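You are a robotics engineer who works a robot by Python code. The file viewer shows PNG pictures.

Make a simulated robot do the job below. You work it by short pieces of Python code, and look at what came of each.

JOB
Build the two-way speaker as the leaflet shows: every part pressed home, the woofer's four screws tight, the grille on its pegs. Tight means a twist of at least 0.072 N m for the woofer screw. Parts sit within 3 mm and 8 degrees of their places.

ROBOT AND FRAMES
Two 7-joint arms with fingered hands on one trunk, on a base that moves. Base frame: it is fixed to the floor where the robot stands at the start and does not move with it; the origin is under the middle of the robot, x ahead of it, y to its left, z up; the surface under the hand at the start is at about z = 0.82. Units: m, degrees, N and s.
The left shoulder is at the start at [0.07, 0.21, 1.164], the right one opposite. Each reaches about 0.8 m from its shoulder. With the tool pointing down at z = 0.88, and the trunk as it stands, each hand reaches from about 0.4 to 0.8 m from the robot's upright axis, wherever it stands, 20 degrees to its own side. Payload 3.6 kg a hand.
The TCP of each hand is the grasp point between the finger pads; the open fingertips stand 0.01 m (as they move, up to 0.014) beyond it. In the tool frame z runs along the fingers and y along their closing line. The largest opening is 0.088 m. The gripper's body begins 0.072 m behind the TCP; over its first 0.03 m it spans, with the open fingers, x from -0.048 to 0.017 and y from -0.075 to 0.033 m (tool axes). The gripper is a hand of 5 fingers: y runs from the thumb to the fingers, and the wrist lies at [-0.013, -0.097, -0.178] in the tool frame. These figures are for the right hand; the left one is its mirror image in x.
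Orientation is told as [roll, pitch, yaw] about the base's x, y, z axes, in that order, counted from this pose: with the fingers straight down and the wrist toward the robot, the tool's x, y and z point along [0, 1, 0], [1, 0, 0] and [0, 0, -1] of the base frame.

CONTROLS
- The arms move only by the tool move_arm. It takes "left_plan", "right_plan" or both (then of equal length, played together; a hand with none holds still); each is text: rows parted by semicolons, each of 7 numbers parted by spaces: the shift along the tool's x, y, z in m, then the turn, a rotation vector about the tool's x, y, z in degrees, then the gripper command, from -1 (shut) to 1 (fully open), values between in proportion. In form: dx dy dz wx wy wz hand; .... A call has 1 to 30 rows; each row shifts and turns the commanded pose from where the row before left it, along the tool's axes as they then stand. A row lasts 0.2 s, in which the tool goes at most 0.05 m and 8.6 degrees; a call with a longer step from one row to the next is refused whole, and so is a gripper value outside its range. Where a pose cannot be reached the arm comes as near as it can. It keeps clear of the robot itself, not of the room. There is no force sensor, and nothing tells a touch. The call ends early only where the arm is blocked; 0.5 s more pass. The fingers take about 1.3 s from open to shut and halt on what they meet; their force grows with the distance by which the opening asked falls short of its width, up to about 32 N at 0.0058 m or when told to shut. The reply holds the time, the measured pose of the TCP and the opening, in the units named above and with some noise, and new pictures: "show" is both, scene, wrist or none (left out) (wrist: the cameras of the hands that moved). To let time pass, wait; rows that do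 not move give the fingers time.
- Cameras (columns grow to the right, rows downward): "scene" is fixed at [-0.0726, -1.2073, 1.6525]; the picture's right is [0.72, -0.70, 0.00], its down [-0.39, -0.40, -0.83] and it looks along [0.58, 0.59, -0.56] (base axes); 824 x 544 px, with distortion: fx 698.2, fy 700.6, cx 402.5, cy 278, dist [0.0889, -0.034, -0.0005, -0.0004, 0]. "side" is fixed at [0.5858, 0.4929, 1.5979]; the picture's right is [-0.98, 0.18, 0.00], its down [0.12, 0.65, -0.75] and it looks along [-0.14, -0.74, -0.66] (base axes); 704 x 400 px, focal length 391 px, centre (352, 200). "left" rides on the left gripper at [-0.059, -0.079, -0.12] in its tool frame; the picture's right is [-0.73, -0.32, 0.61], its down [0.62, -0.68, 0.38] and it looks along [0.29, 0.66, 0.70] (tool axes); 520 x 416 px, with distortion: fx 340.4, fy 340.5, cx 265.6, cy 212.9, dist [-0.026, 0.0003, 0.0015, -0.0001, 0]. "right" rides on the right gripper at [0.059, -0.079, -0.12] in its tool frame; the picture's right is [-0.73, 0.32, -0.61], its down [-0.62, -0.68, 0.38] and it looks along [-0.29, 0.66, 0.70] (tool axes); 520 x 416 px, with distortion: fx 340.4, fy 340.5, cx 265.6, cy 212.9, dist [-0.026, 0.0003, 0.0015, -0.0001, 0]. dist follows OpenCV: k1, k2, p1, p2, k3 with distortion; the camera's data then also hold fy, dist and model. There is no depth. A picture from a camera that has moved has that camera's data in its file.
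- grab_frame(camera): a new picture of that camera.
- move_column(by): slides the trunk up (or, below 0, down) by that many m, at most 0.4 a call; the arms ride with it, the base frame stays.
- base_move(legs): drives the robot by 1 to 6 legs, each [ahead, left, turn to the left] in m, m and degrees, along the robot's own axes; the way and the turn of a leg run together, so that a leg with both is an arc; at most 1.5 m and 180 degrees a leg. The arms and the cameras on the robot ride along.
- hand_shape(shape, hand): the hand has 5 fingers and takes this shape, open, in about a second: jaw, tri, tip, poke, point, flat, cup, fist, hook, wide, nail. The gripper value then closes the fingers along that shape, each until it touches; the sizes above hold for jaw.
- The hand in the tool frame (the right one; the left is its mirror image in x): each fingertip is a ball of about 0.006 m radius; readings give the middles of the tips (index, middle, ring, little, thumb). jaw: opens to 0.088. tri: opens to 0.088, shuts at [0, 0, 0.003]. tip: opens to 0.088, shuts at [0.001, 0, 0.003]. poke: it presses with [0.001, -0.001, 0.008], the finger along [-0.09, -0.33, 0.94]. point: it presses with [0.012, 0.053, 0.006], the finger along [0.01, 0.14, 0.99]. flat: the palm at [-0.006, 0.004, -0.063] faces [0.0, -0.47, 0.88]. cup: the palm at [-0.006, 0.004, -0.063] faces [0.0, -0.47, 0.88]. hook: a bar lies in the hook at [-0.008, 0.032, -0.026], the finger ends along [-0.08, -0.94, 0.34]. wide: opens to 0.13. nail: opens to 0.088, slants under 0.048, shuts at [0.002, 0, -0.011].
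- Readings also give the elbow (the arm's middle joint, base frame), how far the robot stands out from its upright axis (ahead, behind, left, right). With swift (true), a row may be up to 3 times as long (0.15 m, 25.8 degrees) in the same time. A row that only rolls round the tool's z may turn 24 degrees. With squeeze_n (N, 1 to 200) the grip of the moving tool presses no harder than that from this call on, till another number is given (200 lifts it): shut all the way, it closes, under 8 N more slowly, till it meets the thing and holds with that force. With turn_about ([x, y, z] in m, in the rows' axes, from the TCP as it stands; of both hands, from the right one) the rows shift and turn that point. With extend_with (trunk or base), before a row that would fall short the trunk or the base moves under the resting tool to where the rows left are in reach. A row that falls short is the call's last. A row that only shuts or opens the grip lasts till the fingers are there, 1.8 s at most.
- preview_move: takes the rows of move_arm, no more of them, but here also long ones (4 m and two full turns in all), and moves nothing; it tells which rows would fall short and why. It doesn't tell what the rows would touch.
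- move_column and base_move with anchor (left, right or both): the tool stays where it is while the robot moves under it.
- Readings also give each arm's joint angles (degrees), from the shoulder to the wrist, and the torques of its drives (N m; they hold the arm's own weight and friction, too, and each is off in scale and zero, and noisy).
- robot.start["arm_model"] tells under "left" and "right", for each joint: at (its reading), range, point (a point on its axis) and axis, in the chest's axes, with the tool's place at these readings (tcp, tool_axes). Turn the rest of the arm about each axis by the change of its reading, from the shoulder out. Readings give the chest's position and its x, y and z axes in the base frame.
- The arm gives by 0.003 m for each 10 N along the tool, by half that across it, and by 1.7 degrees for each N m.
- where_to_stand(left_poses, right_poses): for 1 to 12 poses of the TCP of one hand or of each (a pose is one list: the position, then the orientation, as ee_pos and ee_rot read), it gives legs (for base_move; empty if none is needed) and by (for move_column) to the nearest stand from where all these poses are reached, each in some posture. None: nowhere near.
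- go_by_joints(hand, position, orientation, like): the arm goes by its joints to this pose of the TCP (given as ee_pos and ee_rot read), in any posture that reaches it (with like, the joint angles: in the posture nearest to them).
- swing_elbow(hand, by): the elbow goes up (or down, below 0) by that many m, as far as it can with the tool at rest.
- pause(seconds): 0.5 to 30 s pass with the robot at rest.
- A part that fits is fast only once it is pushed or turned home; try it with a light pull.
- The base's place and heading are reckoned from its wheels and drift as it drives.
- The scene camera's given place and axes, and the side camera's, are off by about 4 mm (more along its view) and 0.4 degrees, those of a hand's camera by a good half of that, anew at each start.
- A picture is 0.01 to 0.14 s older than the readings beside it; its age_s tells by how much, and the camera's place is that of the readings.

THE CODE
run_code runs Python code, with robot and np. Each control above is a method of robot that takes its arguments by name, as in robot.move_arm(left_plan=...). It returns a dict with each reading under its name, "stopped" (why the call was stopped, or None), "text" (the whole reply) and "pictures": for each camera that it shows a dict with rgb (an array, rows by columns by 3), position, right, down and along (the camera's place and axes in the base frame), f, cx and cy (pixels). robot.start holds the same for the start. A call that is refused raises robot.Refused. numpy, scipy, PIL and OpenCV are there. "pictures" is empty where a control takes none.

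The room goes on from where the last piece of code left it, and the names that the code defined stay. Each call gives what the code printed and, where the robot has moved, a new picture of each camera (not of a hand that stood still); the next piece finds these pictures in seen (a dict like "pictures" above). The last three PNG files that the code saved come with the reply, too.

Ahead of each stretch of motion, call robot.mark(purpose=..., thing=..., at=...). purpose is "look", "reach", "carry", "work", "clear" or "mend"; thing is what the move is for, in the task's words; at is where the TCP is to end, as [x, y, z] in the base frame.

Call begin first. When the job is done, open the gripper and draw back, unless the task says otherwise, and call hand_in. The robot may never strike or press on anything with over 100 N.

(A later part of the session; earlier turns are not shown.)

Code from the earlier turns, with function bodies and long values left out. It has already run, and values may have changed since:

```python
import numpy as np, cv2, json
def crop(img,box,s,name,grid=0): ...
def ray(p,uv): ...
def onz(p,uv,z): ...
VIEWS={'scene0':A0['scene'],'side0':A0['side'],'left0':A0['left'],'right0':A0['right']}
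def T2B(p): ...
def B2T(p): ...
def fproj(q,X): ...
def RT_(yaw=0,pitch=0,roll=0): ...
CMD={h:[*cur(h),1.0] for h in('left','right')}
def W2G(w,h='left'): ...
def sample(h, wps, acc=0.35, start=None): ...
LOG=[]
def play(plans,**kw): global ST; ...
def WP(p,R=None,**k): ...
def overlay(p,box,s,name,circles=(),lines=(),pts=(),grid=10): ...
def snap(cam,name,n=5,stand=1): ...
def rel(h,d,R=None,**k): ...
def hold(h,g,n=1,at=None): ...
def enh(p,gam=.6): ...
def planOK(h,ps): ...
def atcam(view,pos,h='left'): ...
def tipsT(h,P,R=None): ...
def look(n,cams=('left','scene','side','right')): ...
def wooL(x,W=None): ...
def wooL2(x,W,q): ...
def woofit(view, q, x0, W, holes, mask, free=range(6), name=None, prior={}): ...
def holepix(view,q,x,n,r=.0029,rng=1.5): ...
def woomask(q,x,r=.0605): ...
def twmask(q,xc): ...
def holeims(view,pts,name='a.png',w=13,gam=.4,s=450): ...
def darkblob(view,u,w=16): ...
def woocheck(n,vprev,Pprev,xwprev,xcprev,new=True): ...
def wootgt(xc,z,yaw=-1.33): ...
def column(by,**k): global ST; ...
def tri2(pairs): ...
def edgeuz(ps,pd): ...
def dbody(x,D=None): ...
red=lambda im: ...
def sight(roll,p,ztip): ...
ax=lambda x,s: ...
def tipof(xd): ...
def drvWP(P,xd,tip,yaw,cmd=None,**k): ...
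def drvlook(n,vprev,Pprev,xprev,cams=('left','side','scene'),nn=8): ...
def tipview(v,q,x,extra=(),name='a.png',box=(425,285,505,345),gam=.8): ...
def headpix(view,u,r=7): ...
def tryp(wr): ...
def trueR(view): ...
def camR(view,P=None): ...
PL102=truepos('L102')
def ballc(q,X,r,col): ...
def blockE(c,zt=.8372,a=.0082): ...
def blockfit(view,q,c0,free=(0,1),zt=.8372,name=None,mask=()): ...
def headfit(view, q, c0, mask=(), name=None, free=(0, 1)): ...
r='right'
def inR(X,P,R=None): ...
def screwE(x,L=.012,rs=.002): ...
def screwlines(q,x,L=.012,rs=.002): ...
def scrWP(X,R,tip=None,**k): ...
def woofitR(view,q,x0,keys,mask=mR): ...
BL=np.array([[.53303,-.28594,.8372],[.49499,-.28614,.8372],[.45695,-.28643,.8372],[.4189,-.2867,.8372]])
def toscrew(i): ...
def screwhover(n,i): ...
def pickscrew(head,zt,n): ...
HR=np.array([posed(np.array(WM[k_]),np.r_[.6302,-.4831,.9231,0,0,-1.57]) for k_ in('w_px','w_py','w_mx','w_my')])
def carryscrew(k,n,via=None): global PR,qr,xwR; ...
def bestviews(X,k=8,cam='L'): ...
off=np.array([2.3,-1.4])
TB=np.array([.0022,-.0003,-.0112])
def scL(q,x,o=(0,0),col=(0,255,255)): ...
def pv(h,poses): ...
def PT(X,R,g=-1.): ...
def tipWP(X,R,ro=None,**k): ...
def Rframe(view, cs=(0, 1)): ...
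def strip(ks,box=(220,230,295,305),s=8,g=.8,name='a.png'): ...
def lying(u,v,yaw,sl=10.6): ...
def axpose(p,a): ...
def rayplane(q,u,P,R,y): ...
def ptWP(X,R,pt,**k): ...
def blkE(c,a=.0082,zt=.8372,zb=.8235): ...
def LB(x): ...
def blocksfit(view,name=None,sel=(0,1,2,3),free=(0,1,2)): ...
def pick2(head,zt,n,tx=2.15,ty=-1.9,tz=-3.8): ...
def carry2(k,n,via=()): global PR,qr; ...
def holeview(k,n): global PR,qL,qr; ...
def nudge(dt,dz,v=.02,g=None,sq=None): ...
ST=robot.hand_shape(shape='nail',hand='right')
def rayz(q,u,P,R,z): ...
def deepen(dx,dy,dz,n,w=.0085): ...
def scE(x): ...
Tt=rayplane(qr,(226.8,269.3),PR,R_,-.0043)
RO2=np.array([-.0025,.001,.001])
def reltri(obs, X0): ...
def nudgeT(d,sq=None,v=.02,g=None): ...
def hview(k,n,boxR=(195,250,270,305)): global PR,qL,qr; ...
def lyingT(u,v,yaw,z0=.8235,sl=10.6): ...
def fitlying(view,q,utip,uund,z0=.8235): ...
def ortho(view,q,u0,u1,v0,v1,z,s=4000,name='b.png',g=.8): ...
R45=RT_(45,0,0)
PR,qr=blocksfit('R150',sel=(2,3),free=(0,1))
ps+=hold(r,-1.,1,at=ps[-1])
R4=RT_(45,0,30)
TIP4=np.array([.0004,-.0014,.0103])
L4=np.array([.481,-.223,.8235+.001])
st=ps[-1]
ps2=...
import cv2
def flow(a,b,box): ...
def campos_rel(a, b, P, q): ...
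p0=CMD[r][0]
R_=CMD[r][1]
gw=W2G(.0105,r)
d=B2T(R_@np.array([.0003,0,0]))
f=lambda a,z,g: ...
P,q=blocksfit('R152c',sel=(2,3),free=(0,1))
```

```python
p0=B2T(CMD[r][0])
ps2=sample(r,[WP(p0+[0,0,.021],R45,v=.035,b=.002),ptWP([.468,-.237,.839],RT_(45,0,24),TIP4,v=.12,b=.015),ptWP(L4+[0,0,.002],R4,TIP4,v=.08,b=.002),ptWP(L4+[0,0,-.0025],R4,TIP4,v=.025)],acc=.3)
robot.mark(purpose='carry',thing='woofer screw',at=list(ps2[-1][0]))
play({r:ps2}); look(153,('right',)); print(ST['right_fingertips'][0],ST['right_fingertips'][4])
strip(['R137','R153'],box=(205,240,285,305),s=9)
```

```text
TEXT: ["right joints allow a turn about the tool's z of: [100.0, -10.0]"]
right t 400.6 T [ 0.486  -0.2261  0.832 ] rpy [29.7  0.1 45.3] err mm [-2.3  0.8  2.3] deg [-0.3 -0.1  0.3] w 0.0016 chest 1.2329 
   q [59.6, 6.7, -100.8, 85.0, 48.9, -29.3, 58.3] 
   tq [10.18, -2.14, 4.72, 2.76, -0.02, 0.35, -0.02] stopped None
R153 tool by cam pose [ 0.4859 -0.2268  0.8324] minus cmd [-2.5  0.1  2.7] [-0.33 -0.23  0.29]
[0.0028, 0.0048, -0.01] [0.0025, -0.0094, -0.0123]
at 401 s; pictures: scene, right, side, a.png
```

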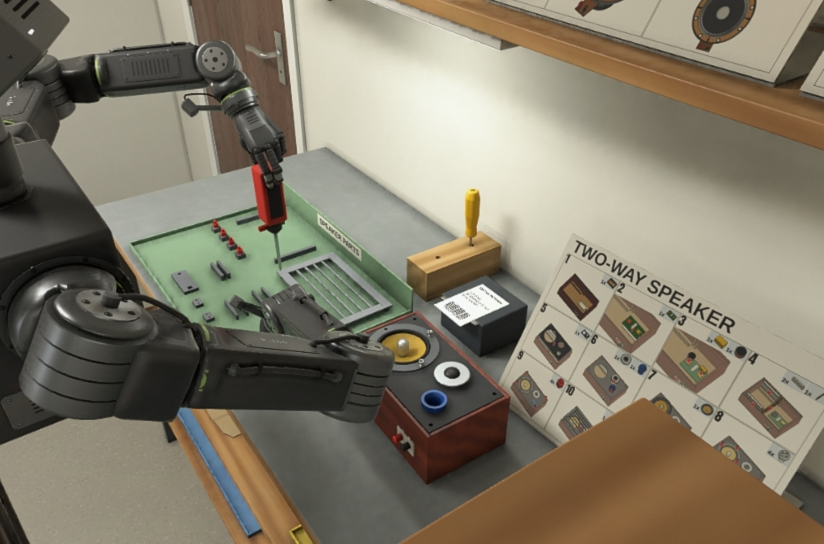

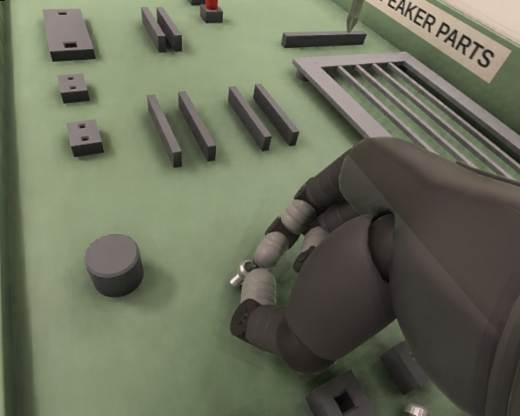

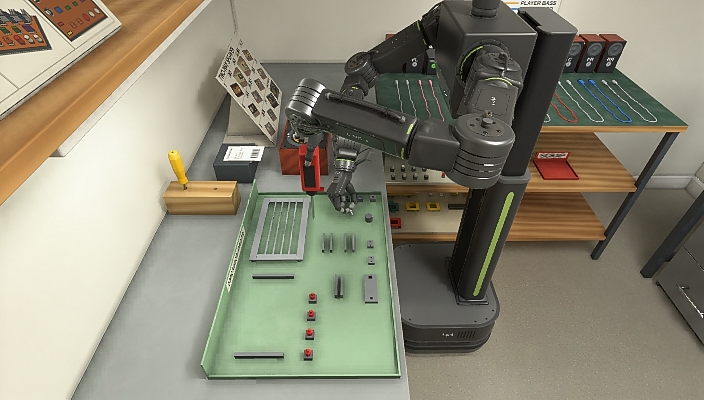

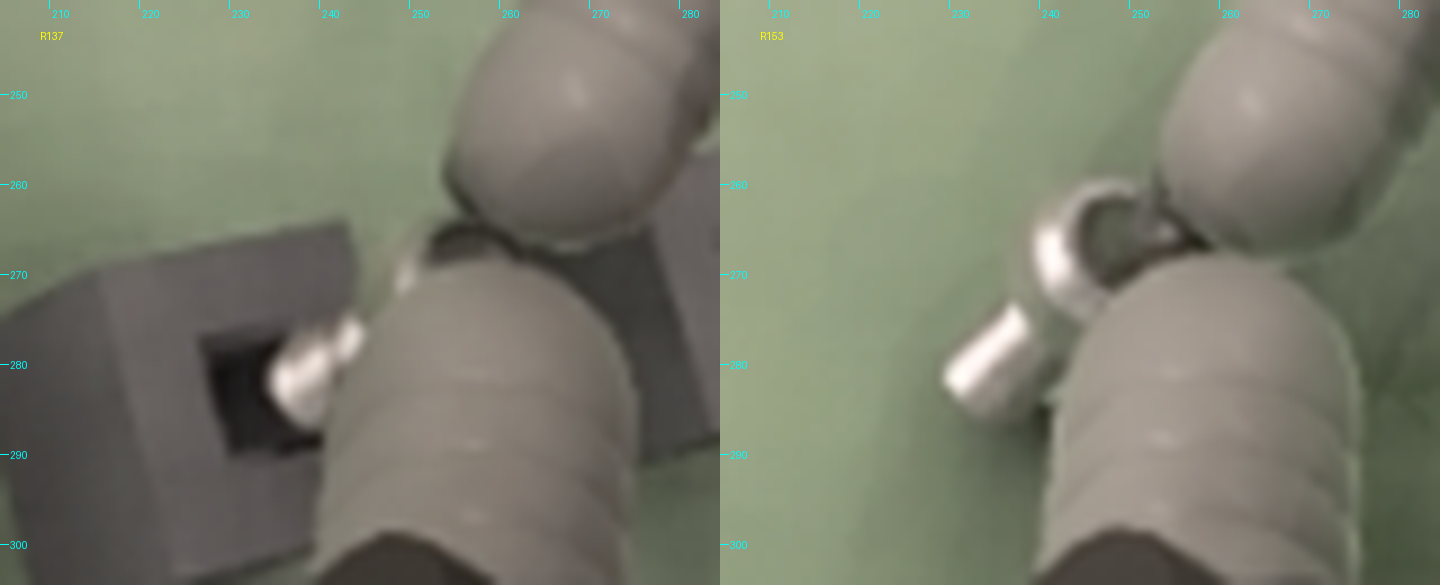

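```python
PR,qr=camR('R153'); R_=CMD[r][1]
tp=B2T(onz(qr,(234.6,281.8),.8243)); print('tip',tp,inR(tp,PR))
c,v=ray(qr,(248.6,266.2)); v=v[0]
ts=np.linspace(.1,.2,10001); Xs=B2T(c+ts[:,None]*v); dd=np.linalg.norm(Xs-tp,axis=1)-.0162
for i in np.where(np.diff(np.sign(dd)))[0]:
    a=tp-Xs[i]; print(Xs[i],inR(Xs[i],PR),'tilt',np.degrees(np.arccos(-a[2]/np.linalg.norm(a))),'heading',np.degrees(np.arctan2(-a[0],a[1])))
    if a[2]<-.005: xs=axpose(tp-a/np.linalg.norm(a)*.012,a)
print(tipsT(r,PR)[[0,4]])
overlay(enh(VIEWS['R153'],.8),(215,245,280,300),16,'a.png',lines=scL(qr,xs),grid=5)
```

```text
tip [ 0.4796 -0.2228  0.8243] [ 2.1689 -1.8778 10.385 ]
[ 0.4835 -0.2254  0.8398] [ 5.9994 -0.9982 -5.3374] tilt 16.593813396174596 heading 55.95558838794763
[ 0.4916 -0.2141  0.8177] [-3.1146 12.7439 14.9323] tilt 113.96638851975163 heading 126.0528267273691
[[ 0.4912 -0.2249  0.8423]
 [ 0.4821 -0.2359  0.8441]]
at 401 s; pictures: a.png
```

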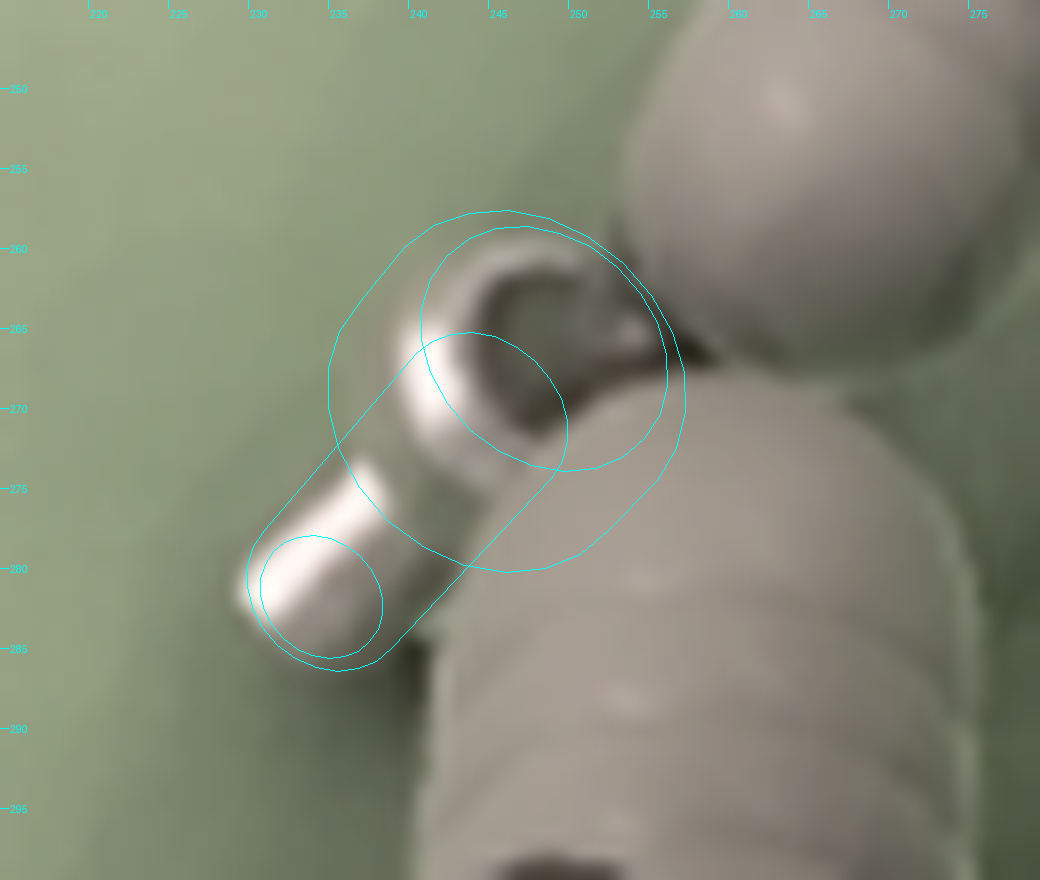

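```python
xh=np.array([-np.sin(np.radians(48)),np.cos(np.radians(48)),0])
ps=sample(r,[rel(r,-xh*.005+[0,0,-.0012],v=.02)]); ps+=hold(r,W2G(.019,r),1,at=ps[-1])
play({r:ps}); look(154,('right',)); PR,qr=camR('R154'); print(tipsT(r,PR)[[0,4]])
crop(enh(VIEWS['R154'],.8),(205,235,295,315),12,'a.png',5)
```

```text
TEXT: ["right joints allow a turn about the tool's z of: [100.0, -10.0]"]
right t 402.6 T [ 0.4898 -0.2298  0.8295] rpy [29.7  0.1 45.3] err mm [-2.3  0.5  1. ] deg [-0.3 -0.1  0.3] w 0.0193 chest 1.2329 
   q [59.7, 6.9, -101.1, 84.4, 49.8, -28.6, 57.4] 
   tq [11.6, -2.54, 5.46, 2.77, -0.04, 0.53, 0.02] stopped None
R154 tool by cam pose [ 0.4897 -0.2295  0.8289] minus cmd [-2.4  0.7  0.4] [-0.34 -0.3   0.16]
[[ 0.5035 -0.2207  0.8382]
 [ 0.4817 -0.2435  0.84  ]]
at 403 s; pictures: scene, right, side, a.png
```

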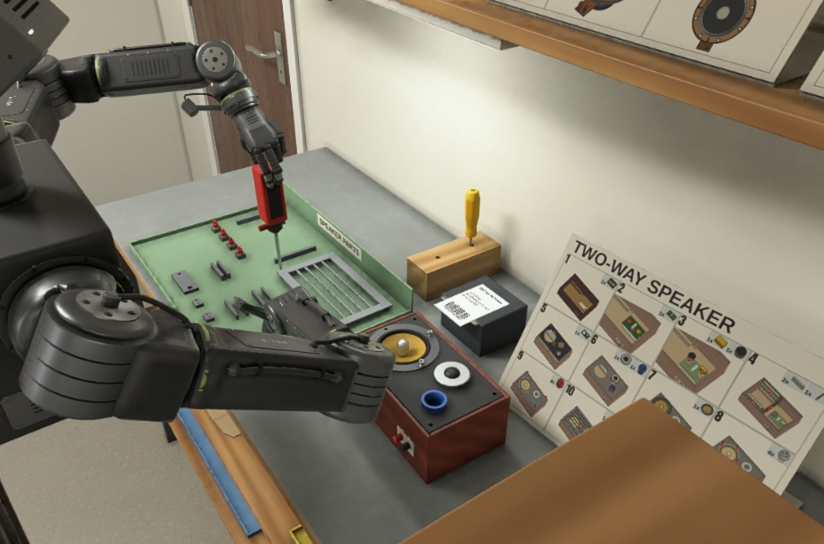

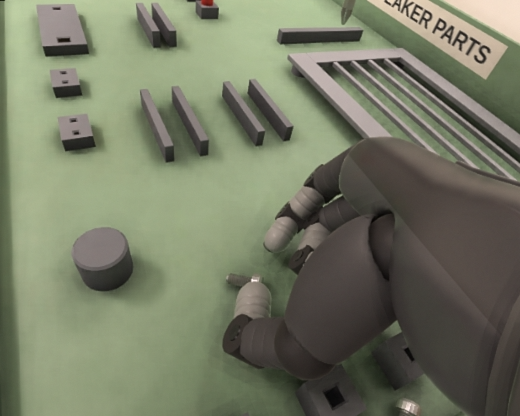

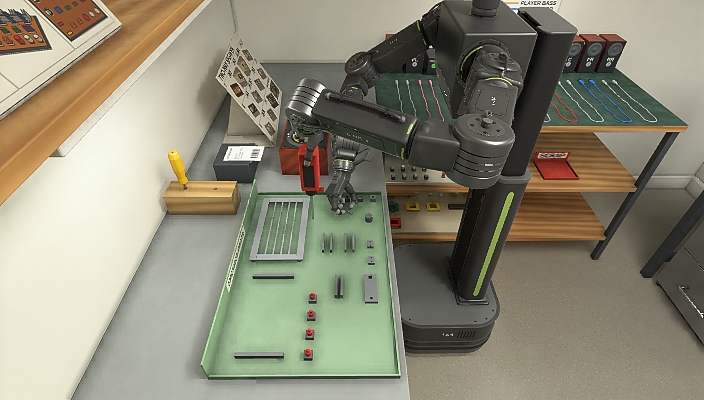

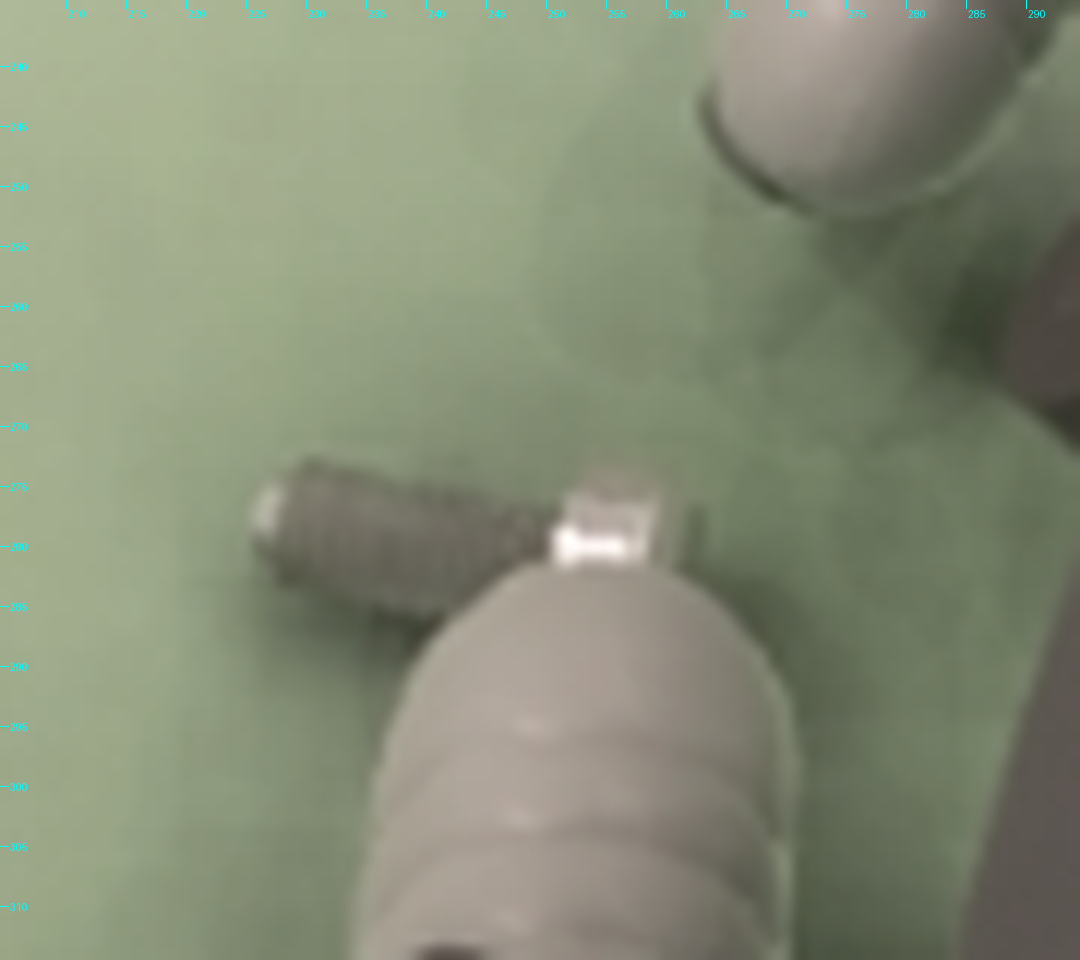

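```python
b_,a_,yw,ln=fitlying('R154',qr,(227.6,277.6),(251,282.3)); print(b_,a_,yw,ln)
X4=lyingT(b_[0],b_[1],yw)
overlay(enh(VIEWS['R154'],.8),(215,255,285,305),14,'a.png',lines=scL(qr,X4),grid=5)
def rimpose(X,yaw,z0=.8235,hz=.0069,ahead=.0015,y=-.0015,roll=30):
    R_=RT_(yaw,0,roll); xh=np.array([-np.sin(np.radians(yaw)),np.cos(np.radians(yaw)),0]); yh=np.array([np.cos(np.radians(yaw)),np.sin(np.radians(yaw)),0])
    C=np.r_[X[:2],z0+hz]-xh*ahead-yh*(y-TB[1]); return C-B2T(R_@TB),R_
Pg,Rg=rimpose(X4,yw); print(Pg,PR,inR(X4[:3],Pg,Rg), fproj(qr,T2B(PR)+CMD[r][1]@(inR(X4[:3],Pg,Rg)/1000)))
print([k for k in VIEWS if k.startswith('R14')])
strip(['R141','R144c','R144'] if 'R144c' in VIEWS else ['R141','R144'],box=(215,240,285,300),s=7,name='b.png')
```

```text
[ 0.4881 -0.232   0.8281] [ 0.4799 -0.2251  0.826 ] 49.98497784594132 0.010903018461767387
[ 0.4874 -0.2295  0.8196] [ 0.4898 -0.2296  0.8292] [ 2.384  -1.5    -8.5188] [[258.8112 269.9787]]
['R140', 'R141', 'R142c', 'R143o', 'R143c', 'R144c', 'R144', 'R145', 'R146', 'R147', 'R148', 'R149']
at 403 s; pictures: a.png, b.png
```

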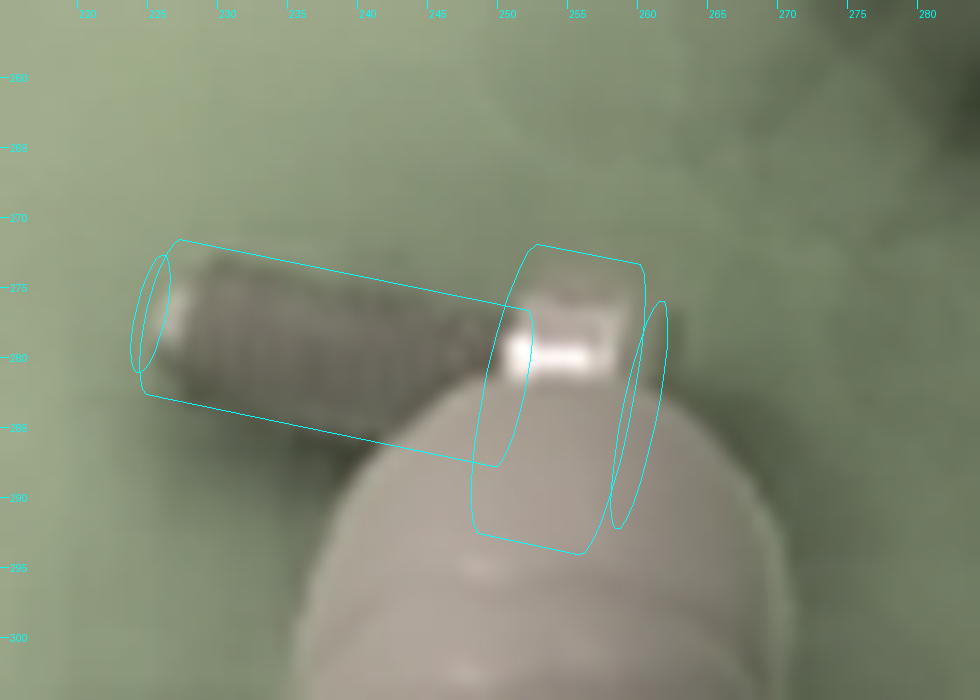

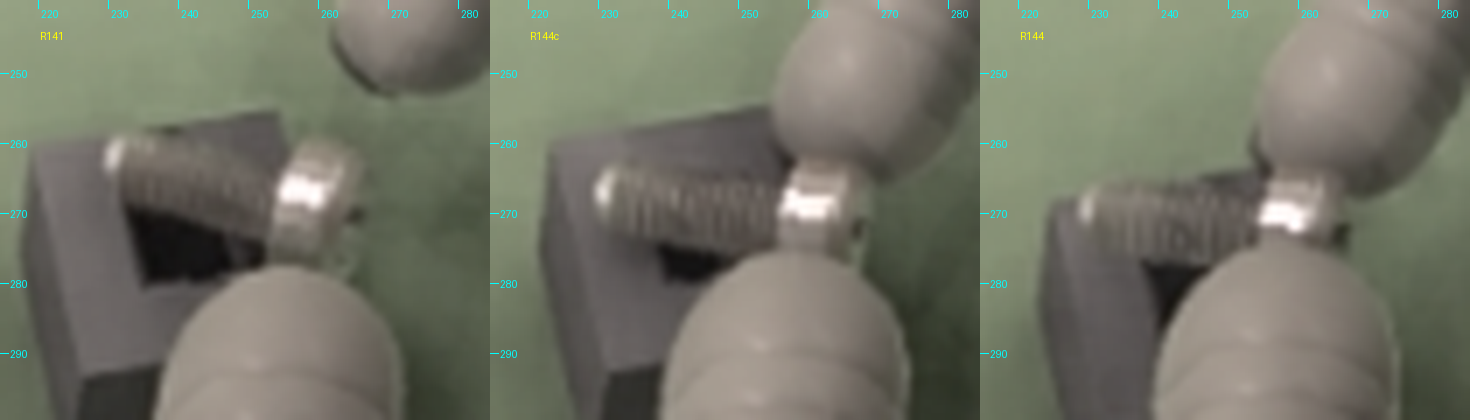

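```python
robot.mark(purpose='reach',thing='woofer screw',at=list(T2B(Pg)))
d=Pg-PR+[.0003,-.0003,.0003]
play({r:sample(r,[rel(r,d*[1,1,.6],Rg,v=.03,b=.002),rel(r,d,v=.025)])})
look(155,('right',)); PR,qr=camR('R155'); print(PR,Pg,inR(X4[:3],PR),tipsT(r,PR)[[0,4]])
strip(['R144c','R155'],box=(215,240,285,300),s=10)
```

```text
TEXT: ["right joints allow a turn about the tool's z of: [100.0, 0.0]"]
right t 403.7 T [ 0.4869 -0.2307  0.8206] rpy [29.8  0.2 49.8] err mm [-3.1 -0.3  1.4] deg [-0.3 -0.  -0.2] w 0.0196 chest 1.2324 
   q [63.8, 5.0, -107.0, 81.0, 61.4, -22.6, 48.6] 
   tq [11.23, -2.29, 4.65, 1.8, 0.07, 0.34, -0.04] stopped None
R155 tool by cam pose [ 0.4885 -0.2305  0.8201] minus cmd [-1.5 -0.1  0.8] [-0.43 -0.1  -0.11]
[ 0.4877 -0.2306  0.8203] [ 0.4874 -0.2295  0.8196] [ 2.8705 -0.8733 -7.3916] [[ 0.5006 -0.2205  0.8294]
 [ 0.4809 -0.245   0.8312]]
at 404 s; pictures: scene, right, side, a.png
```

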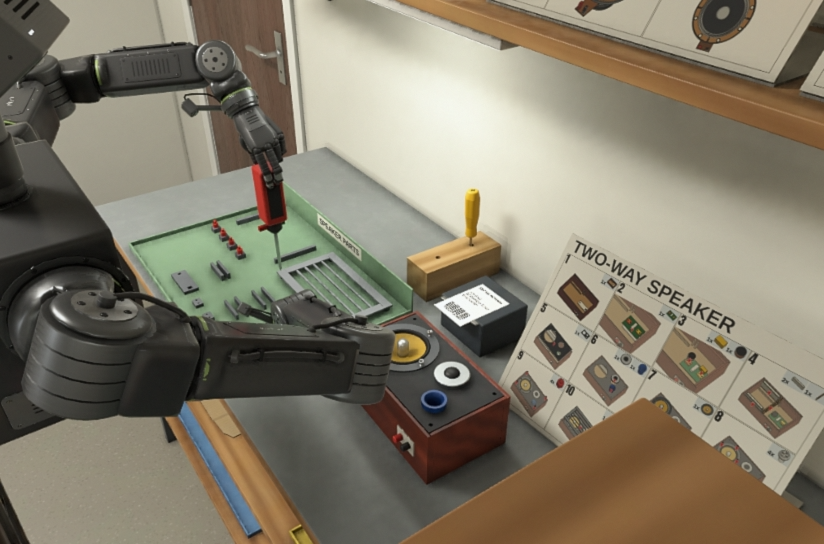

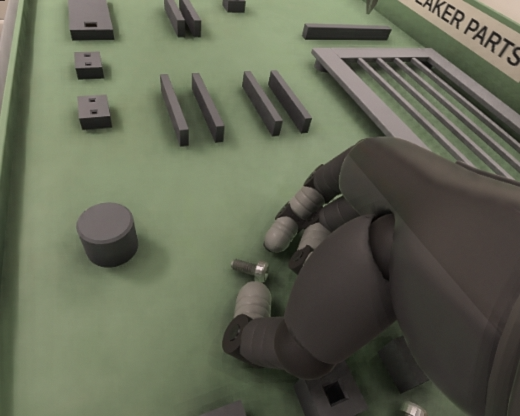

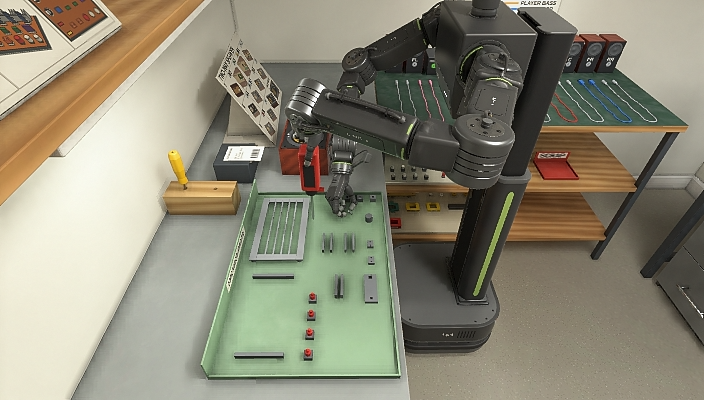

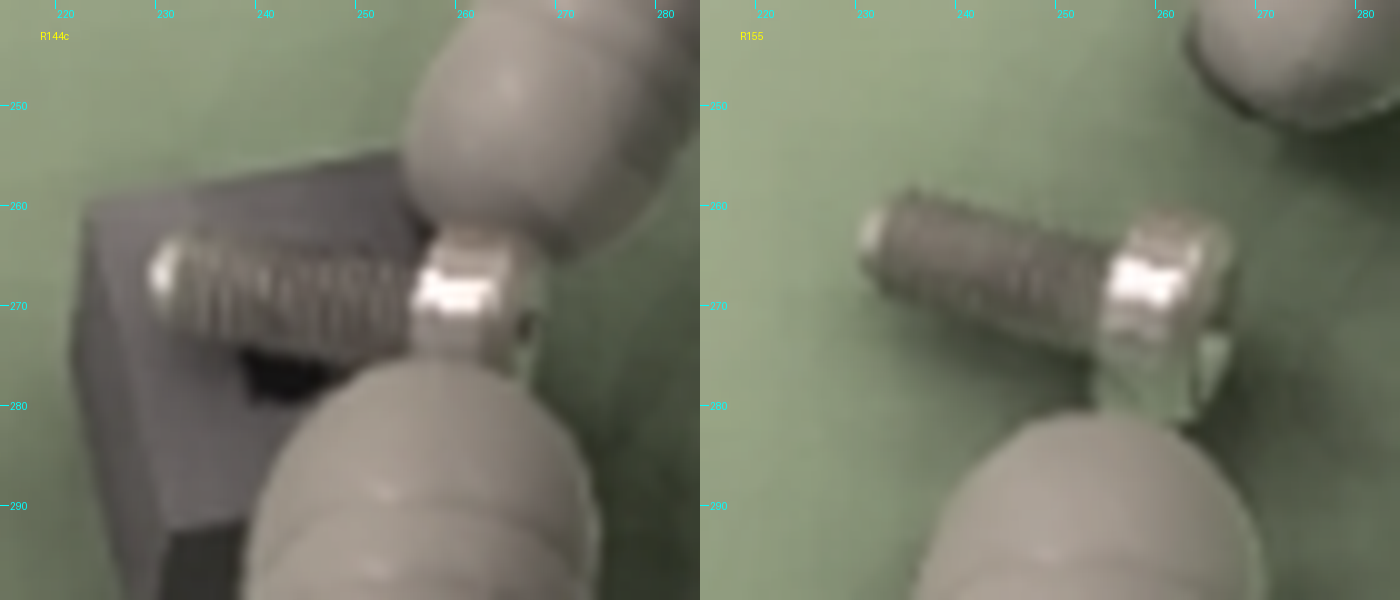

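```python
xh=np.array([-np.sin(np.radians(yw)),np.cos(np.radians(yw)),0]); yh=np.array([xh[1],-xh[0],0])
d=xh*.0007+yh*.0004+[0,0,-.0004]
ps=sample(r,[rel(r,d,v=.01)]); ps+=hold(r,-1.,1,at=ps[-1])
play({r:ps},squeeze_n=2)
look(156,('right',)); PR,qr=camR('R156'); print(PR,ST['right_fingertips'][0],ST['right_fingertips'][4])
strip(['R144c','R156'],box=(215,240,285,300),s=10)
```

```text
TEXT: ["right joints allow a turn about the tool's z of: [100.0, 0.0]"]
right t 404.7 T [ 0.487  -0.2292  0.821 ] rpy [29.8  0.3 49.8] err mm [-2.7  0.4  2.2] deg [-0.4  0.  -0.2] w 0.0073 chest 1.2324 
   q [63.7, 4.8, -107.0, 80.8, 61.5, -22.7, 48.5] 
   tq [10.99, -2.76, 5.02, 1.51, -0.02, 0.43, -0.03] stopped None
R156 tool by cam pose [ 0.4866 -0.2281  0.8204] minus cmd [-3.2  1.5  1.6] [-0.43 -0.17 -0.14]
[ 0.4868 -0.2287  0.8207] [0.0019, 0.0063, -0.0102] [0.0017, -0.0117, -0.0114]
at 405 s; pictures: scene, right, side, a.png
```

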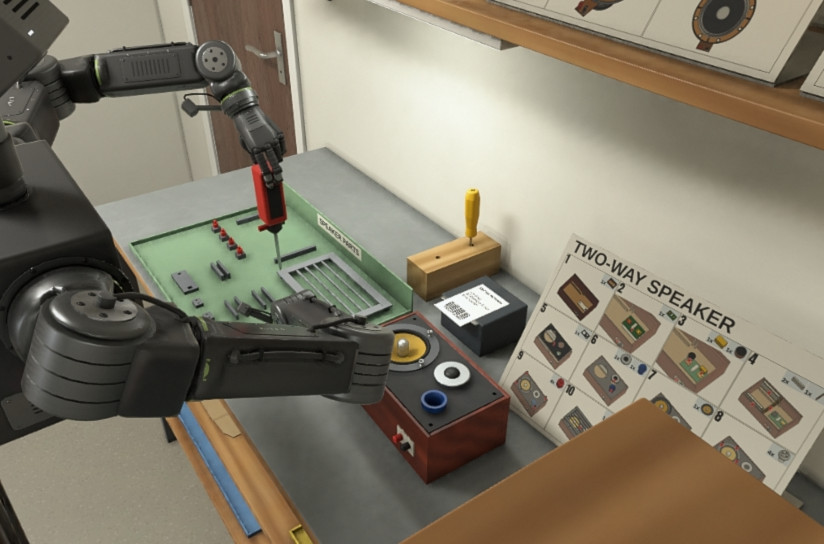

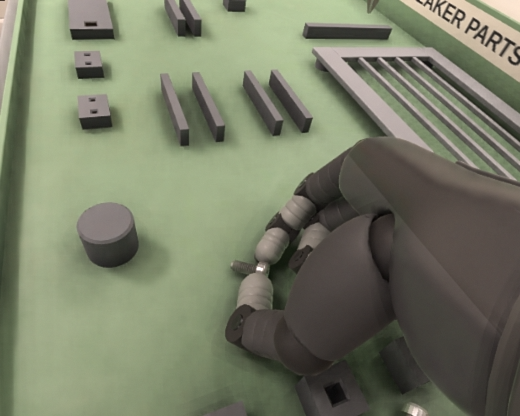

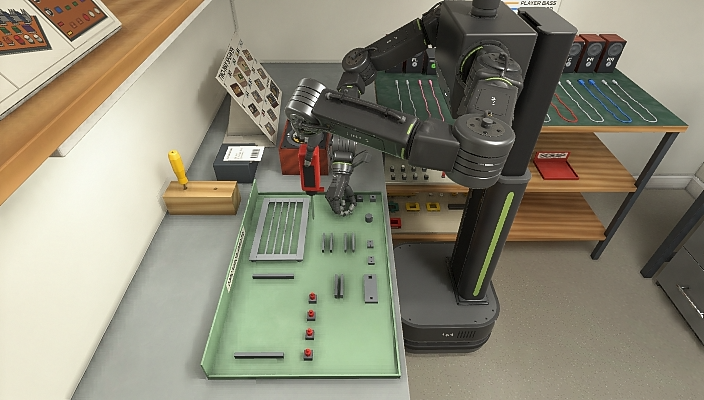

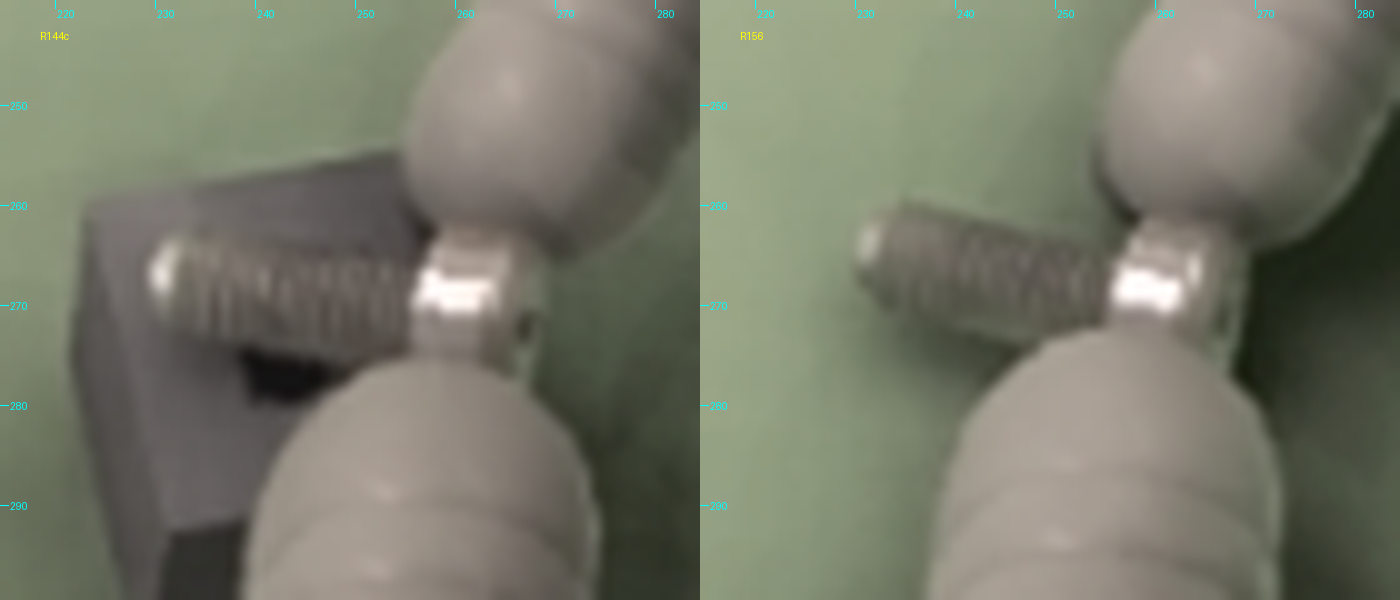

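```python
Rj=RT_(56,-3,-43)
robot.mark(purpose='carry',thing='woofer screw',at=list(ptWP(HR[2]+[0,0,-.005],Rj,Tt)['p']))
C0=B2T(CMD[r][0]+CMD[r][1]@TB)+RO2
ps=sample(r,[tipWP(C0+[0,0,.008],Rg,v=.03,b=.004),tipWP([.493,-.25,.858],RT_(52,-1,-5),v=.08)],acc=.25); print(len(ps))
play({r:ps},squeeze_n=1.3)
look(157,('right',)); PR,qr=camR('R157'); print(PR,ST['right_fingertips'][0],ST['right_fingertips'][4])
strip(['R156','R157','R146'],box=(215,240,285,300),s=7)
```

```text
11
TEXT: ["right joints allow a turn about the tool's z of: [30.0, -40.0]"]
right t 407.4 T [ 0.4966 -0.2523  0.847 ] rpy [-5.1 -1.  51.8] err mm [-1.7  0.2  1. ] deg [-0.1 -0.1 -0.2] w 0.0036 chest 1.233 
   q [68.5, 0.5, -108.0, 95.0, 28.3, -57.7, 64.0] 
   tq [11.85, -3.02, 5.45, 2.33, -0.41, 0.15, 0.05] stopped None
R157 tool by cam pose [ 0.4969 -0.2516  0.8477] minus cmd [-1.4  0.9  1.7] [-0.04 -0.13 -0.02]
[ 0.4968 -0.252   0.8474] [0.0028, 0.0054, -0.0094] [0.0017, -0.0109, -0.0124]
at 407 s; pictures: scene, right, side, a.png
```

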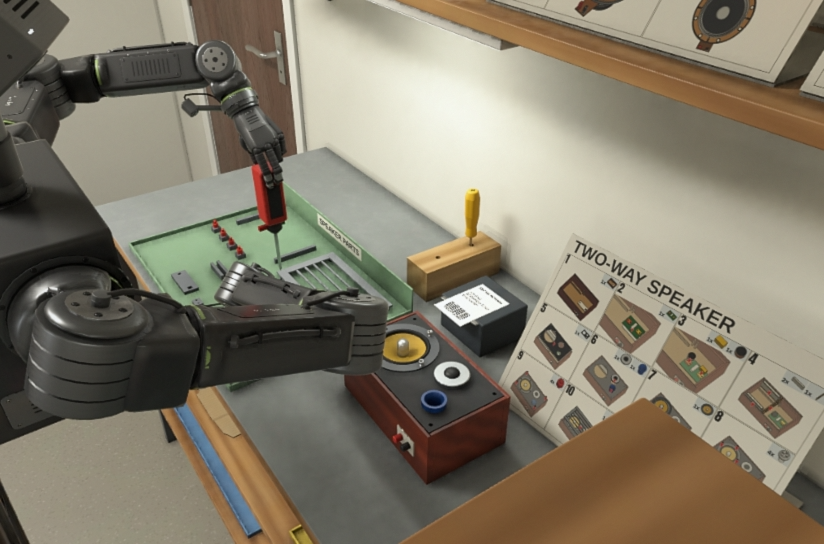

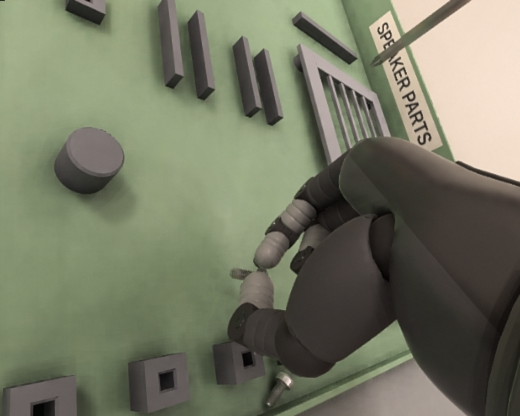

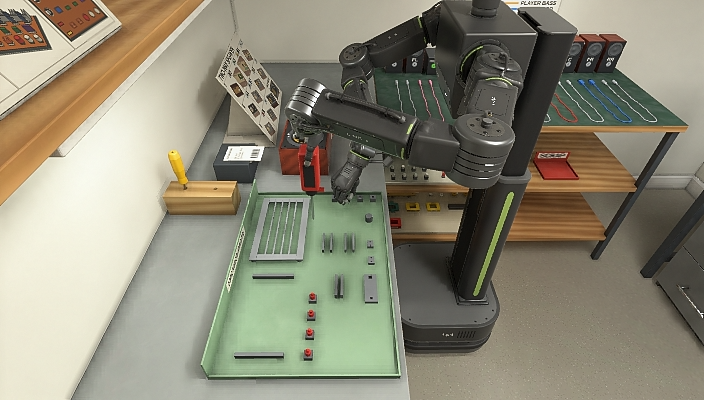

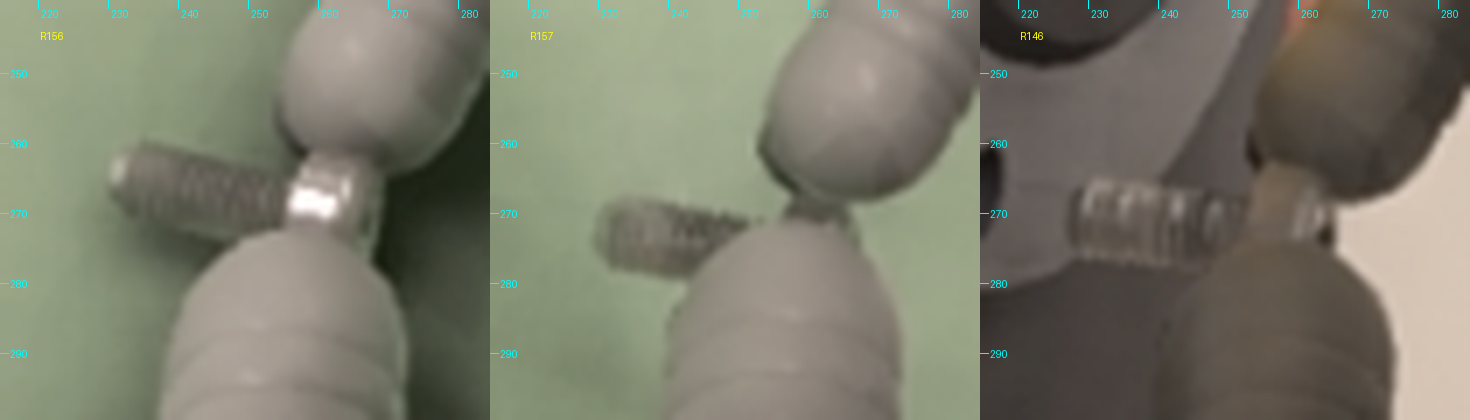

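```python
print([(round(l['time_s'],1),l['right_gripper_width'] if 'right_gripper_width' in l else [ (k,l[k]) for k in l if 'open' in k and 'right' in k]) for l in LOG[-22:]])
R_=CMD[r][1]
def inhand(q,P,R,ut,uu,y):
    U=rayplane(q,uu,P,R,y); Tp=rayplane(q,ut,P,R,y); return U*1000,Tp*1000,np.linalg.norm(U-Tp)*1000
for y in(-.002,-.003,-.004): print(y,inhand(qr,PR,R_,(231,272.8),(255.5,276.5),y))
P6,q6=camR('R156'); print(inhand(q6,P6,VIEWS['R156']['cmd'][1],(231,264),(257,269.8),-.002))
crop(enh(VIEWS['R157'],.8),(222,250,277,295),20,'a.png',5)
snap('left','L157'); crop(enh(VIEWS['L157'],.8),(440,150,520,230),12,'b.png',5)
```

```text
[(367.0, []), (368.9, []), (370.1, []), (372.3, []), (373.8, []), (375.5, []), (376.8, []), (380.0, []), (381.0, []), (384.1, []), (386.9, []), (387.6, []), (388.3, []), (389.8, []), (393.3, []), (395.1, []), (397.9, []), (400.6, []), (402.6, []), (403.7, []), (404.7, []), (407.4, [])]
-0.002 (array([ 0.3164, -2.    , -3.8224]), array([ 7.5456, -2.    ,  5.8084]), np.float64(12.042228361688075))
-0.003 (array([ 1.0624, -3.    , -5.3364]), array([ 8.1973, -3.    ,  4.1687]), np.float64(11.885110316580823))
-0.004 (array([ 1.8084, -4.    , -6.8505]), array([ 8.8491, -4.    ,  2.529 ]), np.float64(11.727992271473596))
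(array([ 3.2061, -2.    , -8.5266]), array([11.6042, -2.    ,  0.0795]), np.float64(12.024695753809304))
L157 tool by cam pose [ 0.5755 -0.1326  1.0961] minus cmd [ 0.6  2.  -1.5] [-0.22 -0.27  0.19]
at 407 s; pictures: a.png, b.png
```

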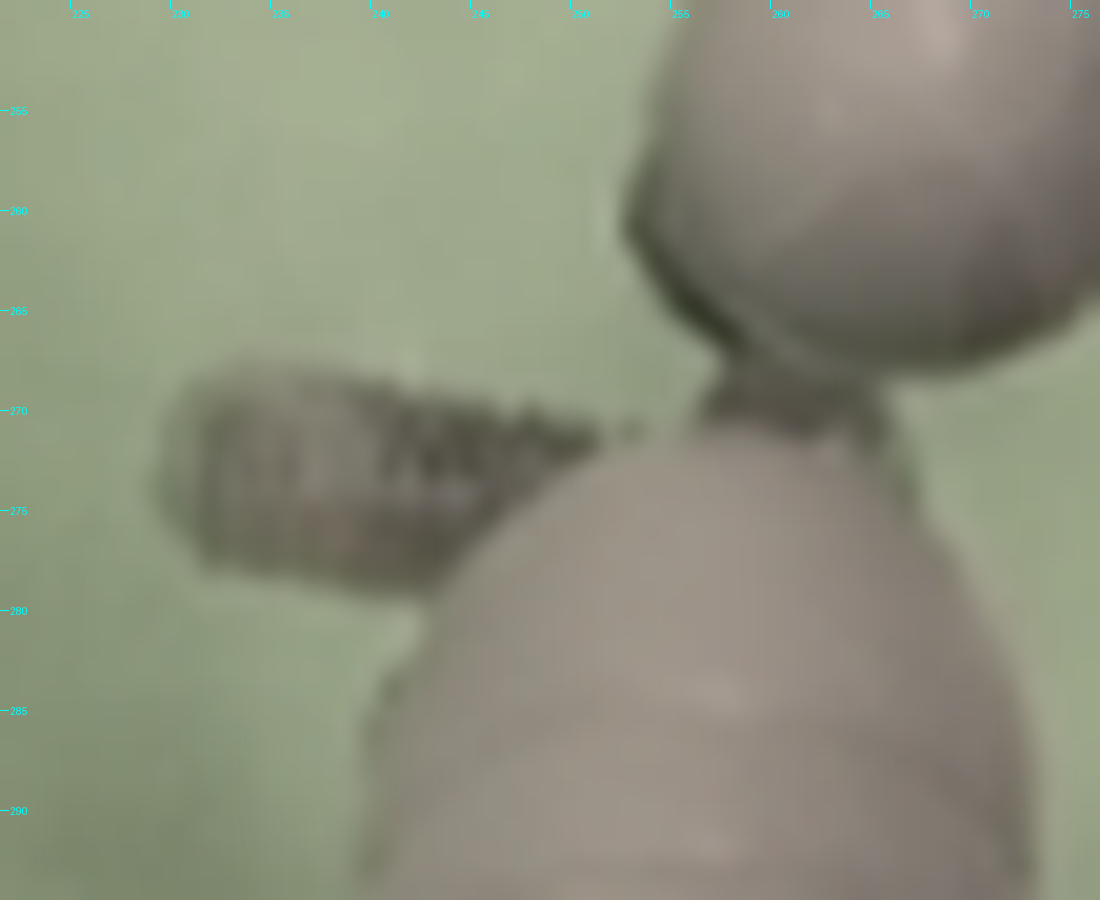

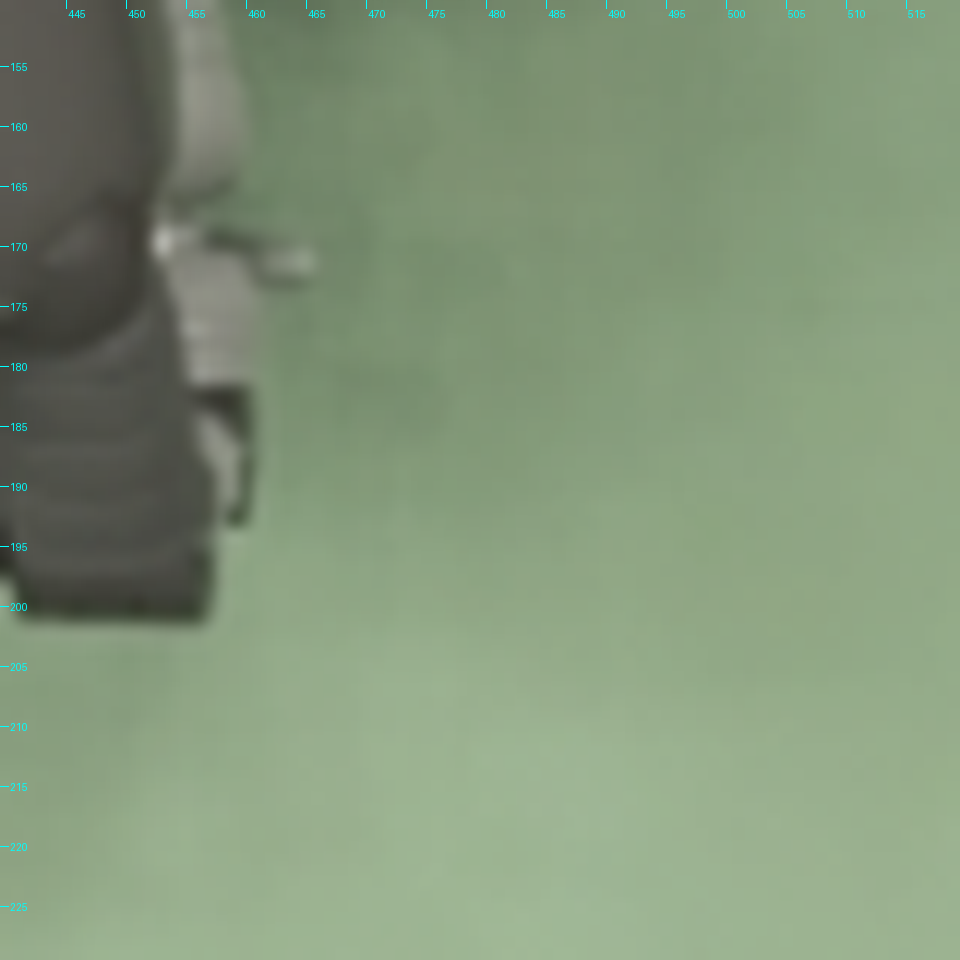

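```python
ST=robot.pause(seconds=1.0)
look(158,('right',)); print([ (k,ST[k]) for k in ST if k.startswith('right') and k not in('right_fingertips',)][:4],ST['right_fingertips'][0],ST['right_fingertips'][4])
print(flow('R157','R158',(226,264,243,282)),flow('R157','R158',(255,240,280,266)),flow('R157','R158',(243,278,275,300)))
strip(['R157','R158'],box=(222,250,277,295),s=12)
```

```text
R158 tool by cam pose [ 0.4967 -0.2515  0.8478] minus cmd [-1.6  1.1  1.7] [-0.06 -0.17  0.04]
[('right_ee_pos', [0.4456, -0.3338, 0.847]), ('right_ee_rot', [-5.1, -1.1, 42.2]), ('right_width', 0.0036), ('right_shape', 'nail')] [0.0028, 0.0054, -0.0094] [0.0017, -0.0109, -0.0124]
[0.0154 0.0266] [ 0.1027 -0.2551] [0.0721 0.2788]
at 408 s; pictures: scene, side, a.png
```

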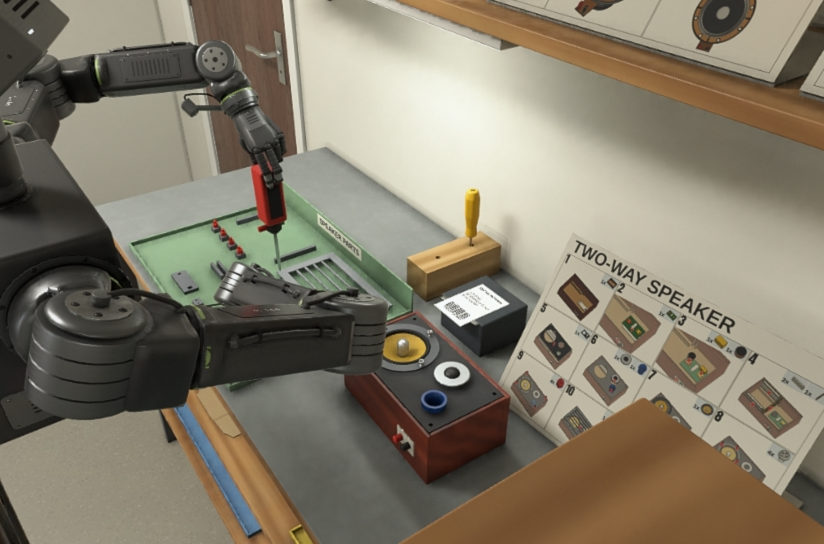

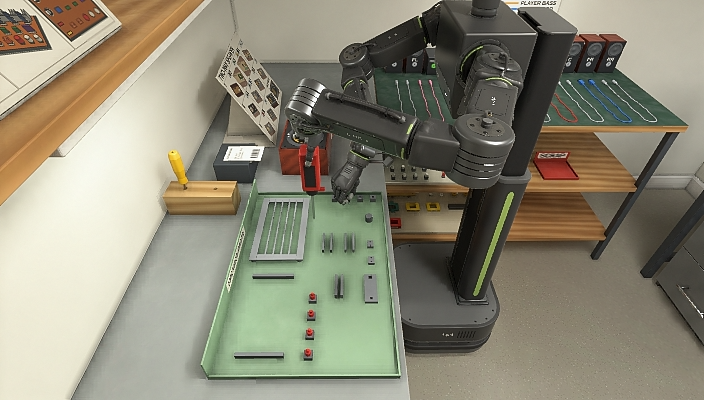

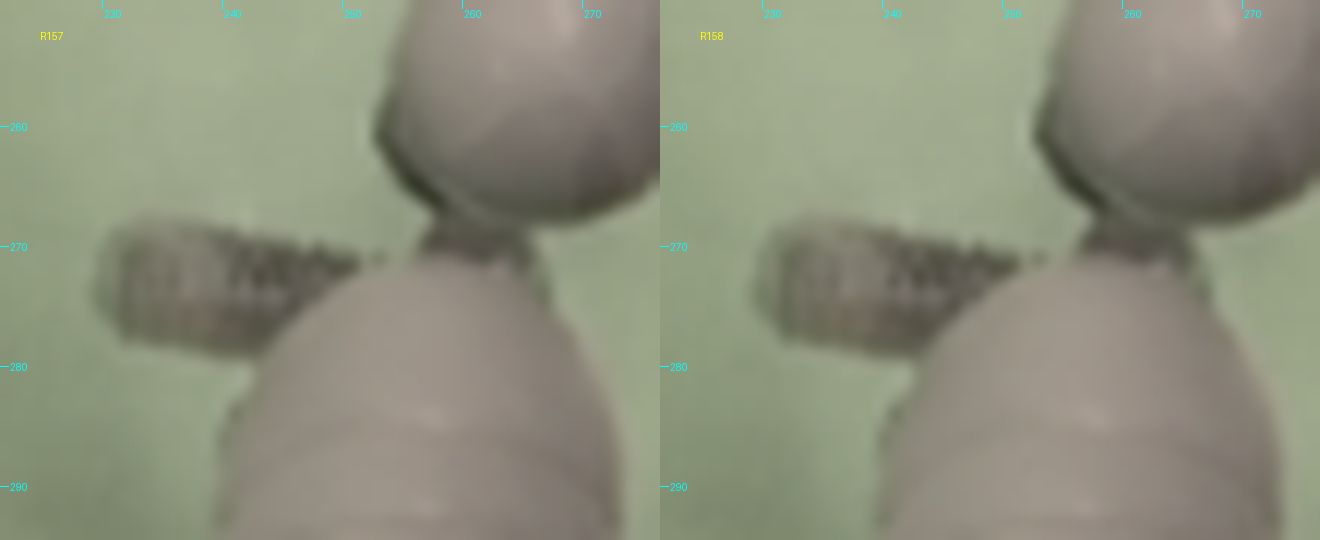

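```python
PR,qr=camR('R158'); Pb,qb=blocksfit('R158',sel=(0,1,2),free=(0,1)); print(PR,Pb)
qL=atcam('L157',PL102)
crop(enh(VIEWS['L157'],.8),(395,85,520,215),8,'b.png',10)
for i in range(4):
    u0=fproj(qL,T2B(BL[i]))[0]
    try: print(i,u0,darkblob('L157',u0+off,w=5)-u0)
    except Exception as e: print(e)
```

```text
edgefit [0.44 0.15] n 190 med 0.23 sd [0.1  0.09]
[ 0.4965 -0.2518  0.8474] [ 0.4961 -0.252   0.8474]
unsupported operand type(s) for -: 'NoneType' and 'float'
unsupported operand type(s) for -: 'NoneType' and 'float'
unsupported operand type(s) for -: 'NoneType' and 'float'
unsupported operand type(s) for -: 'NoneType' and 'float'
at 408 s; pictures: b.png
```

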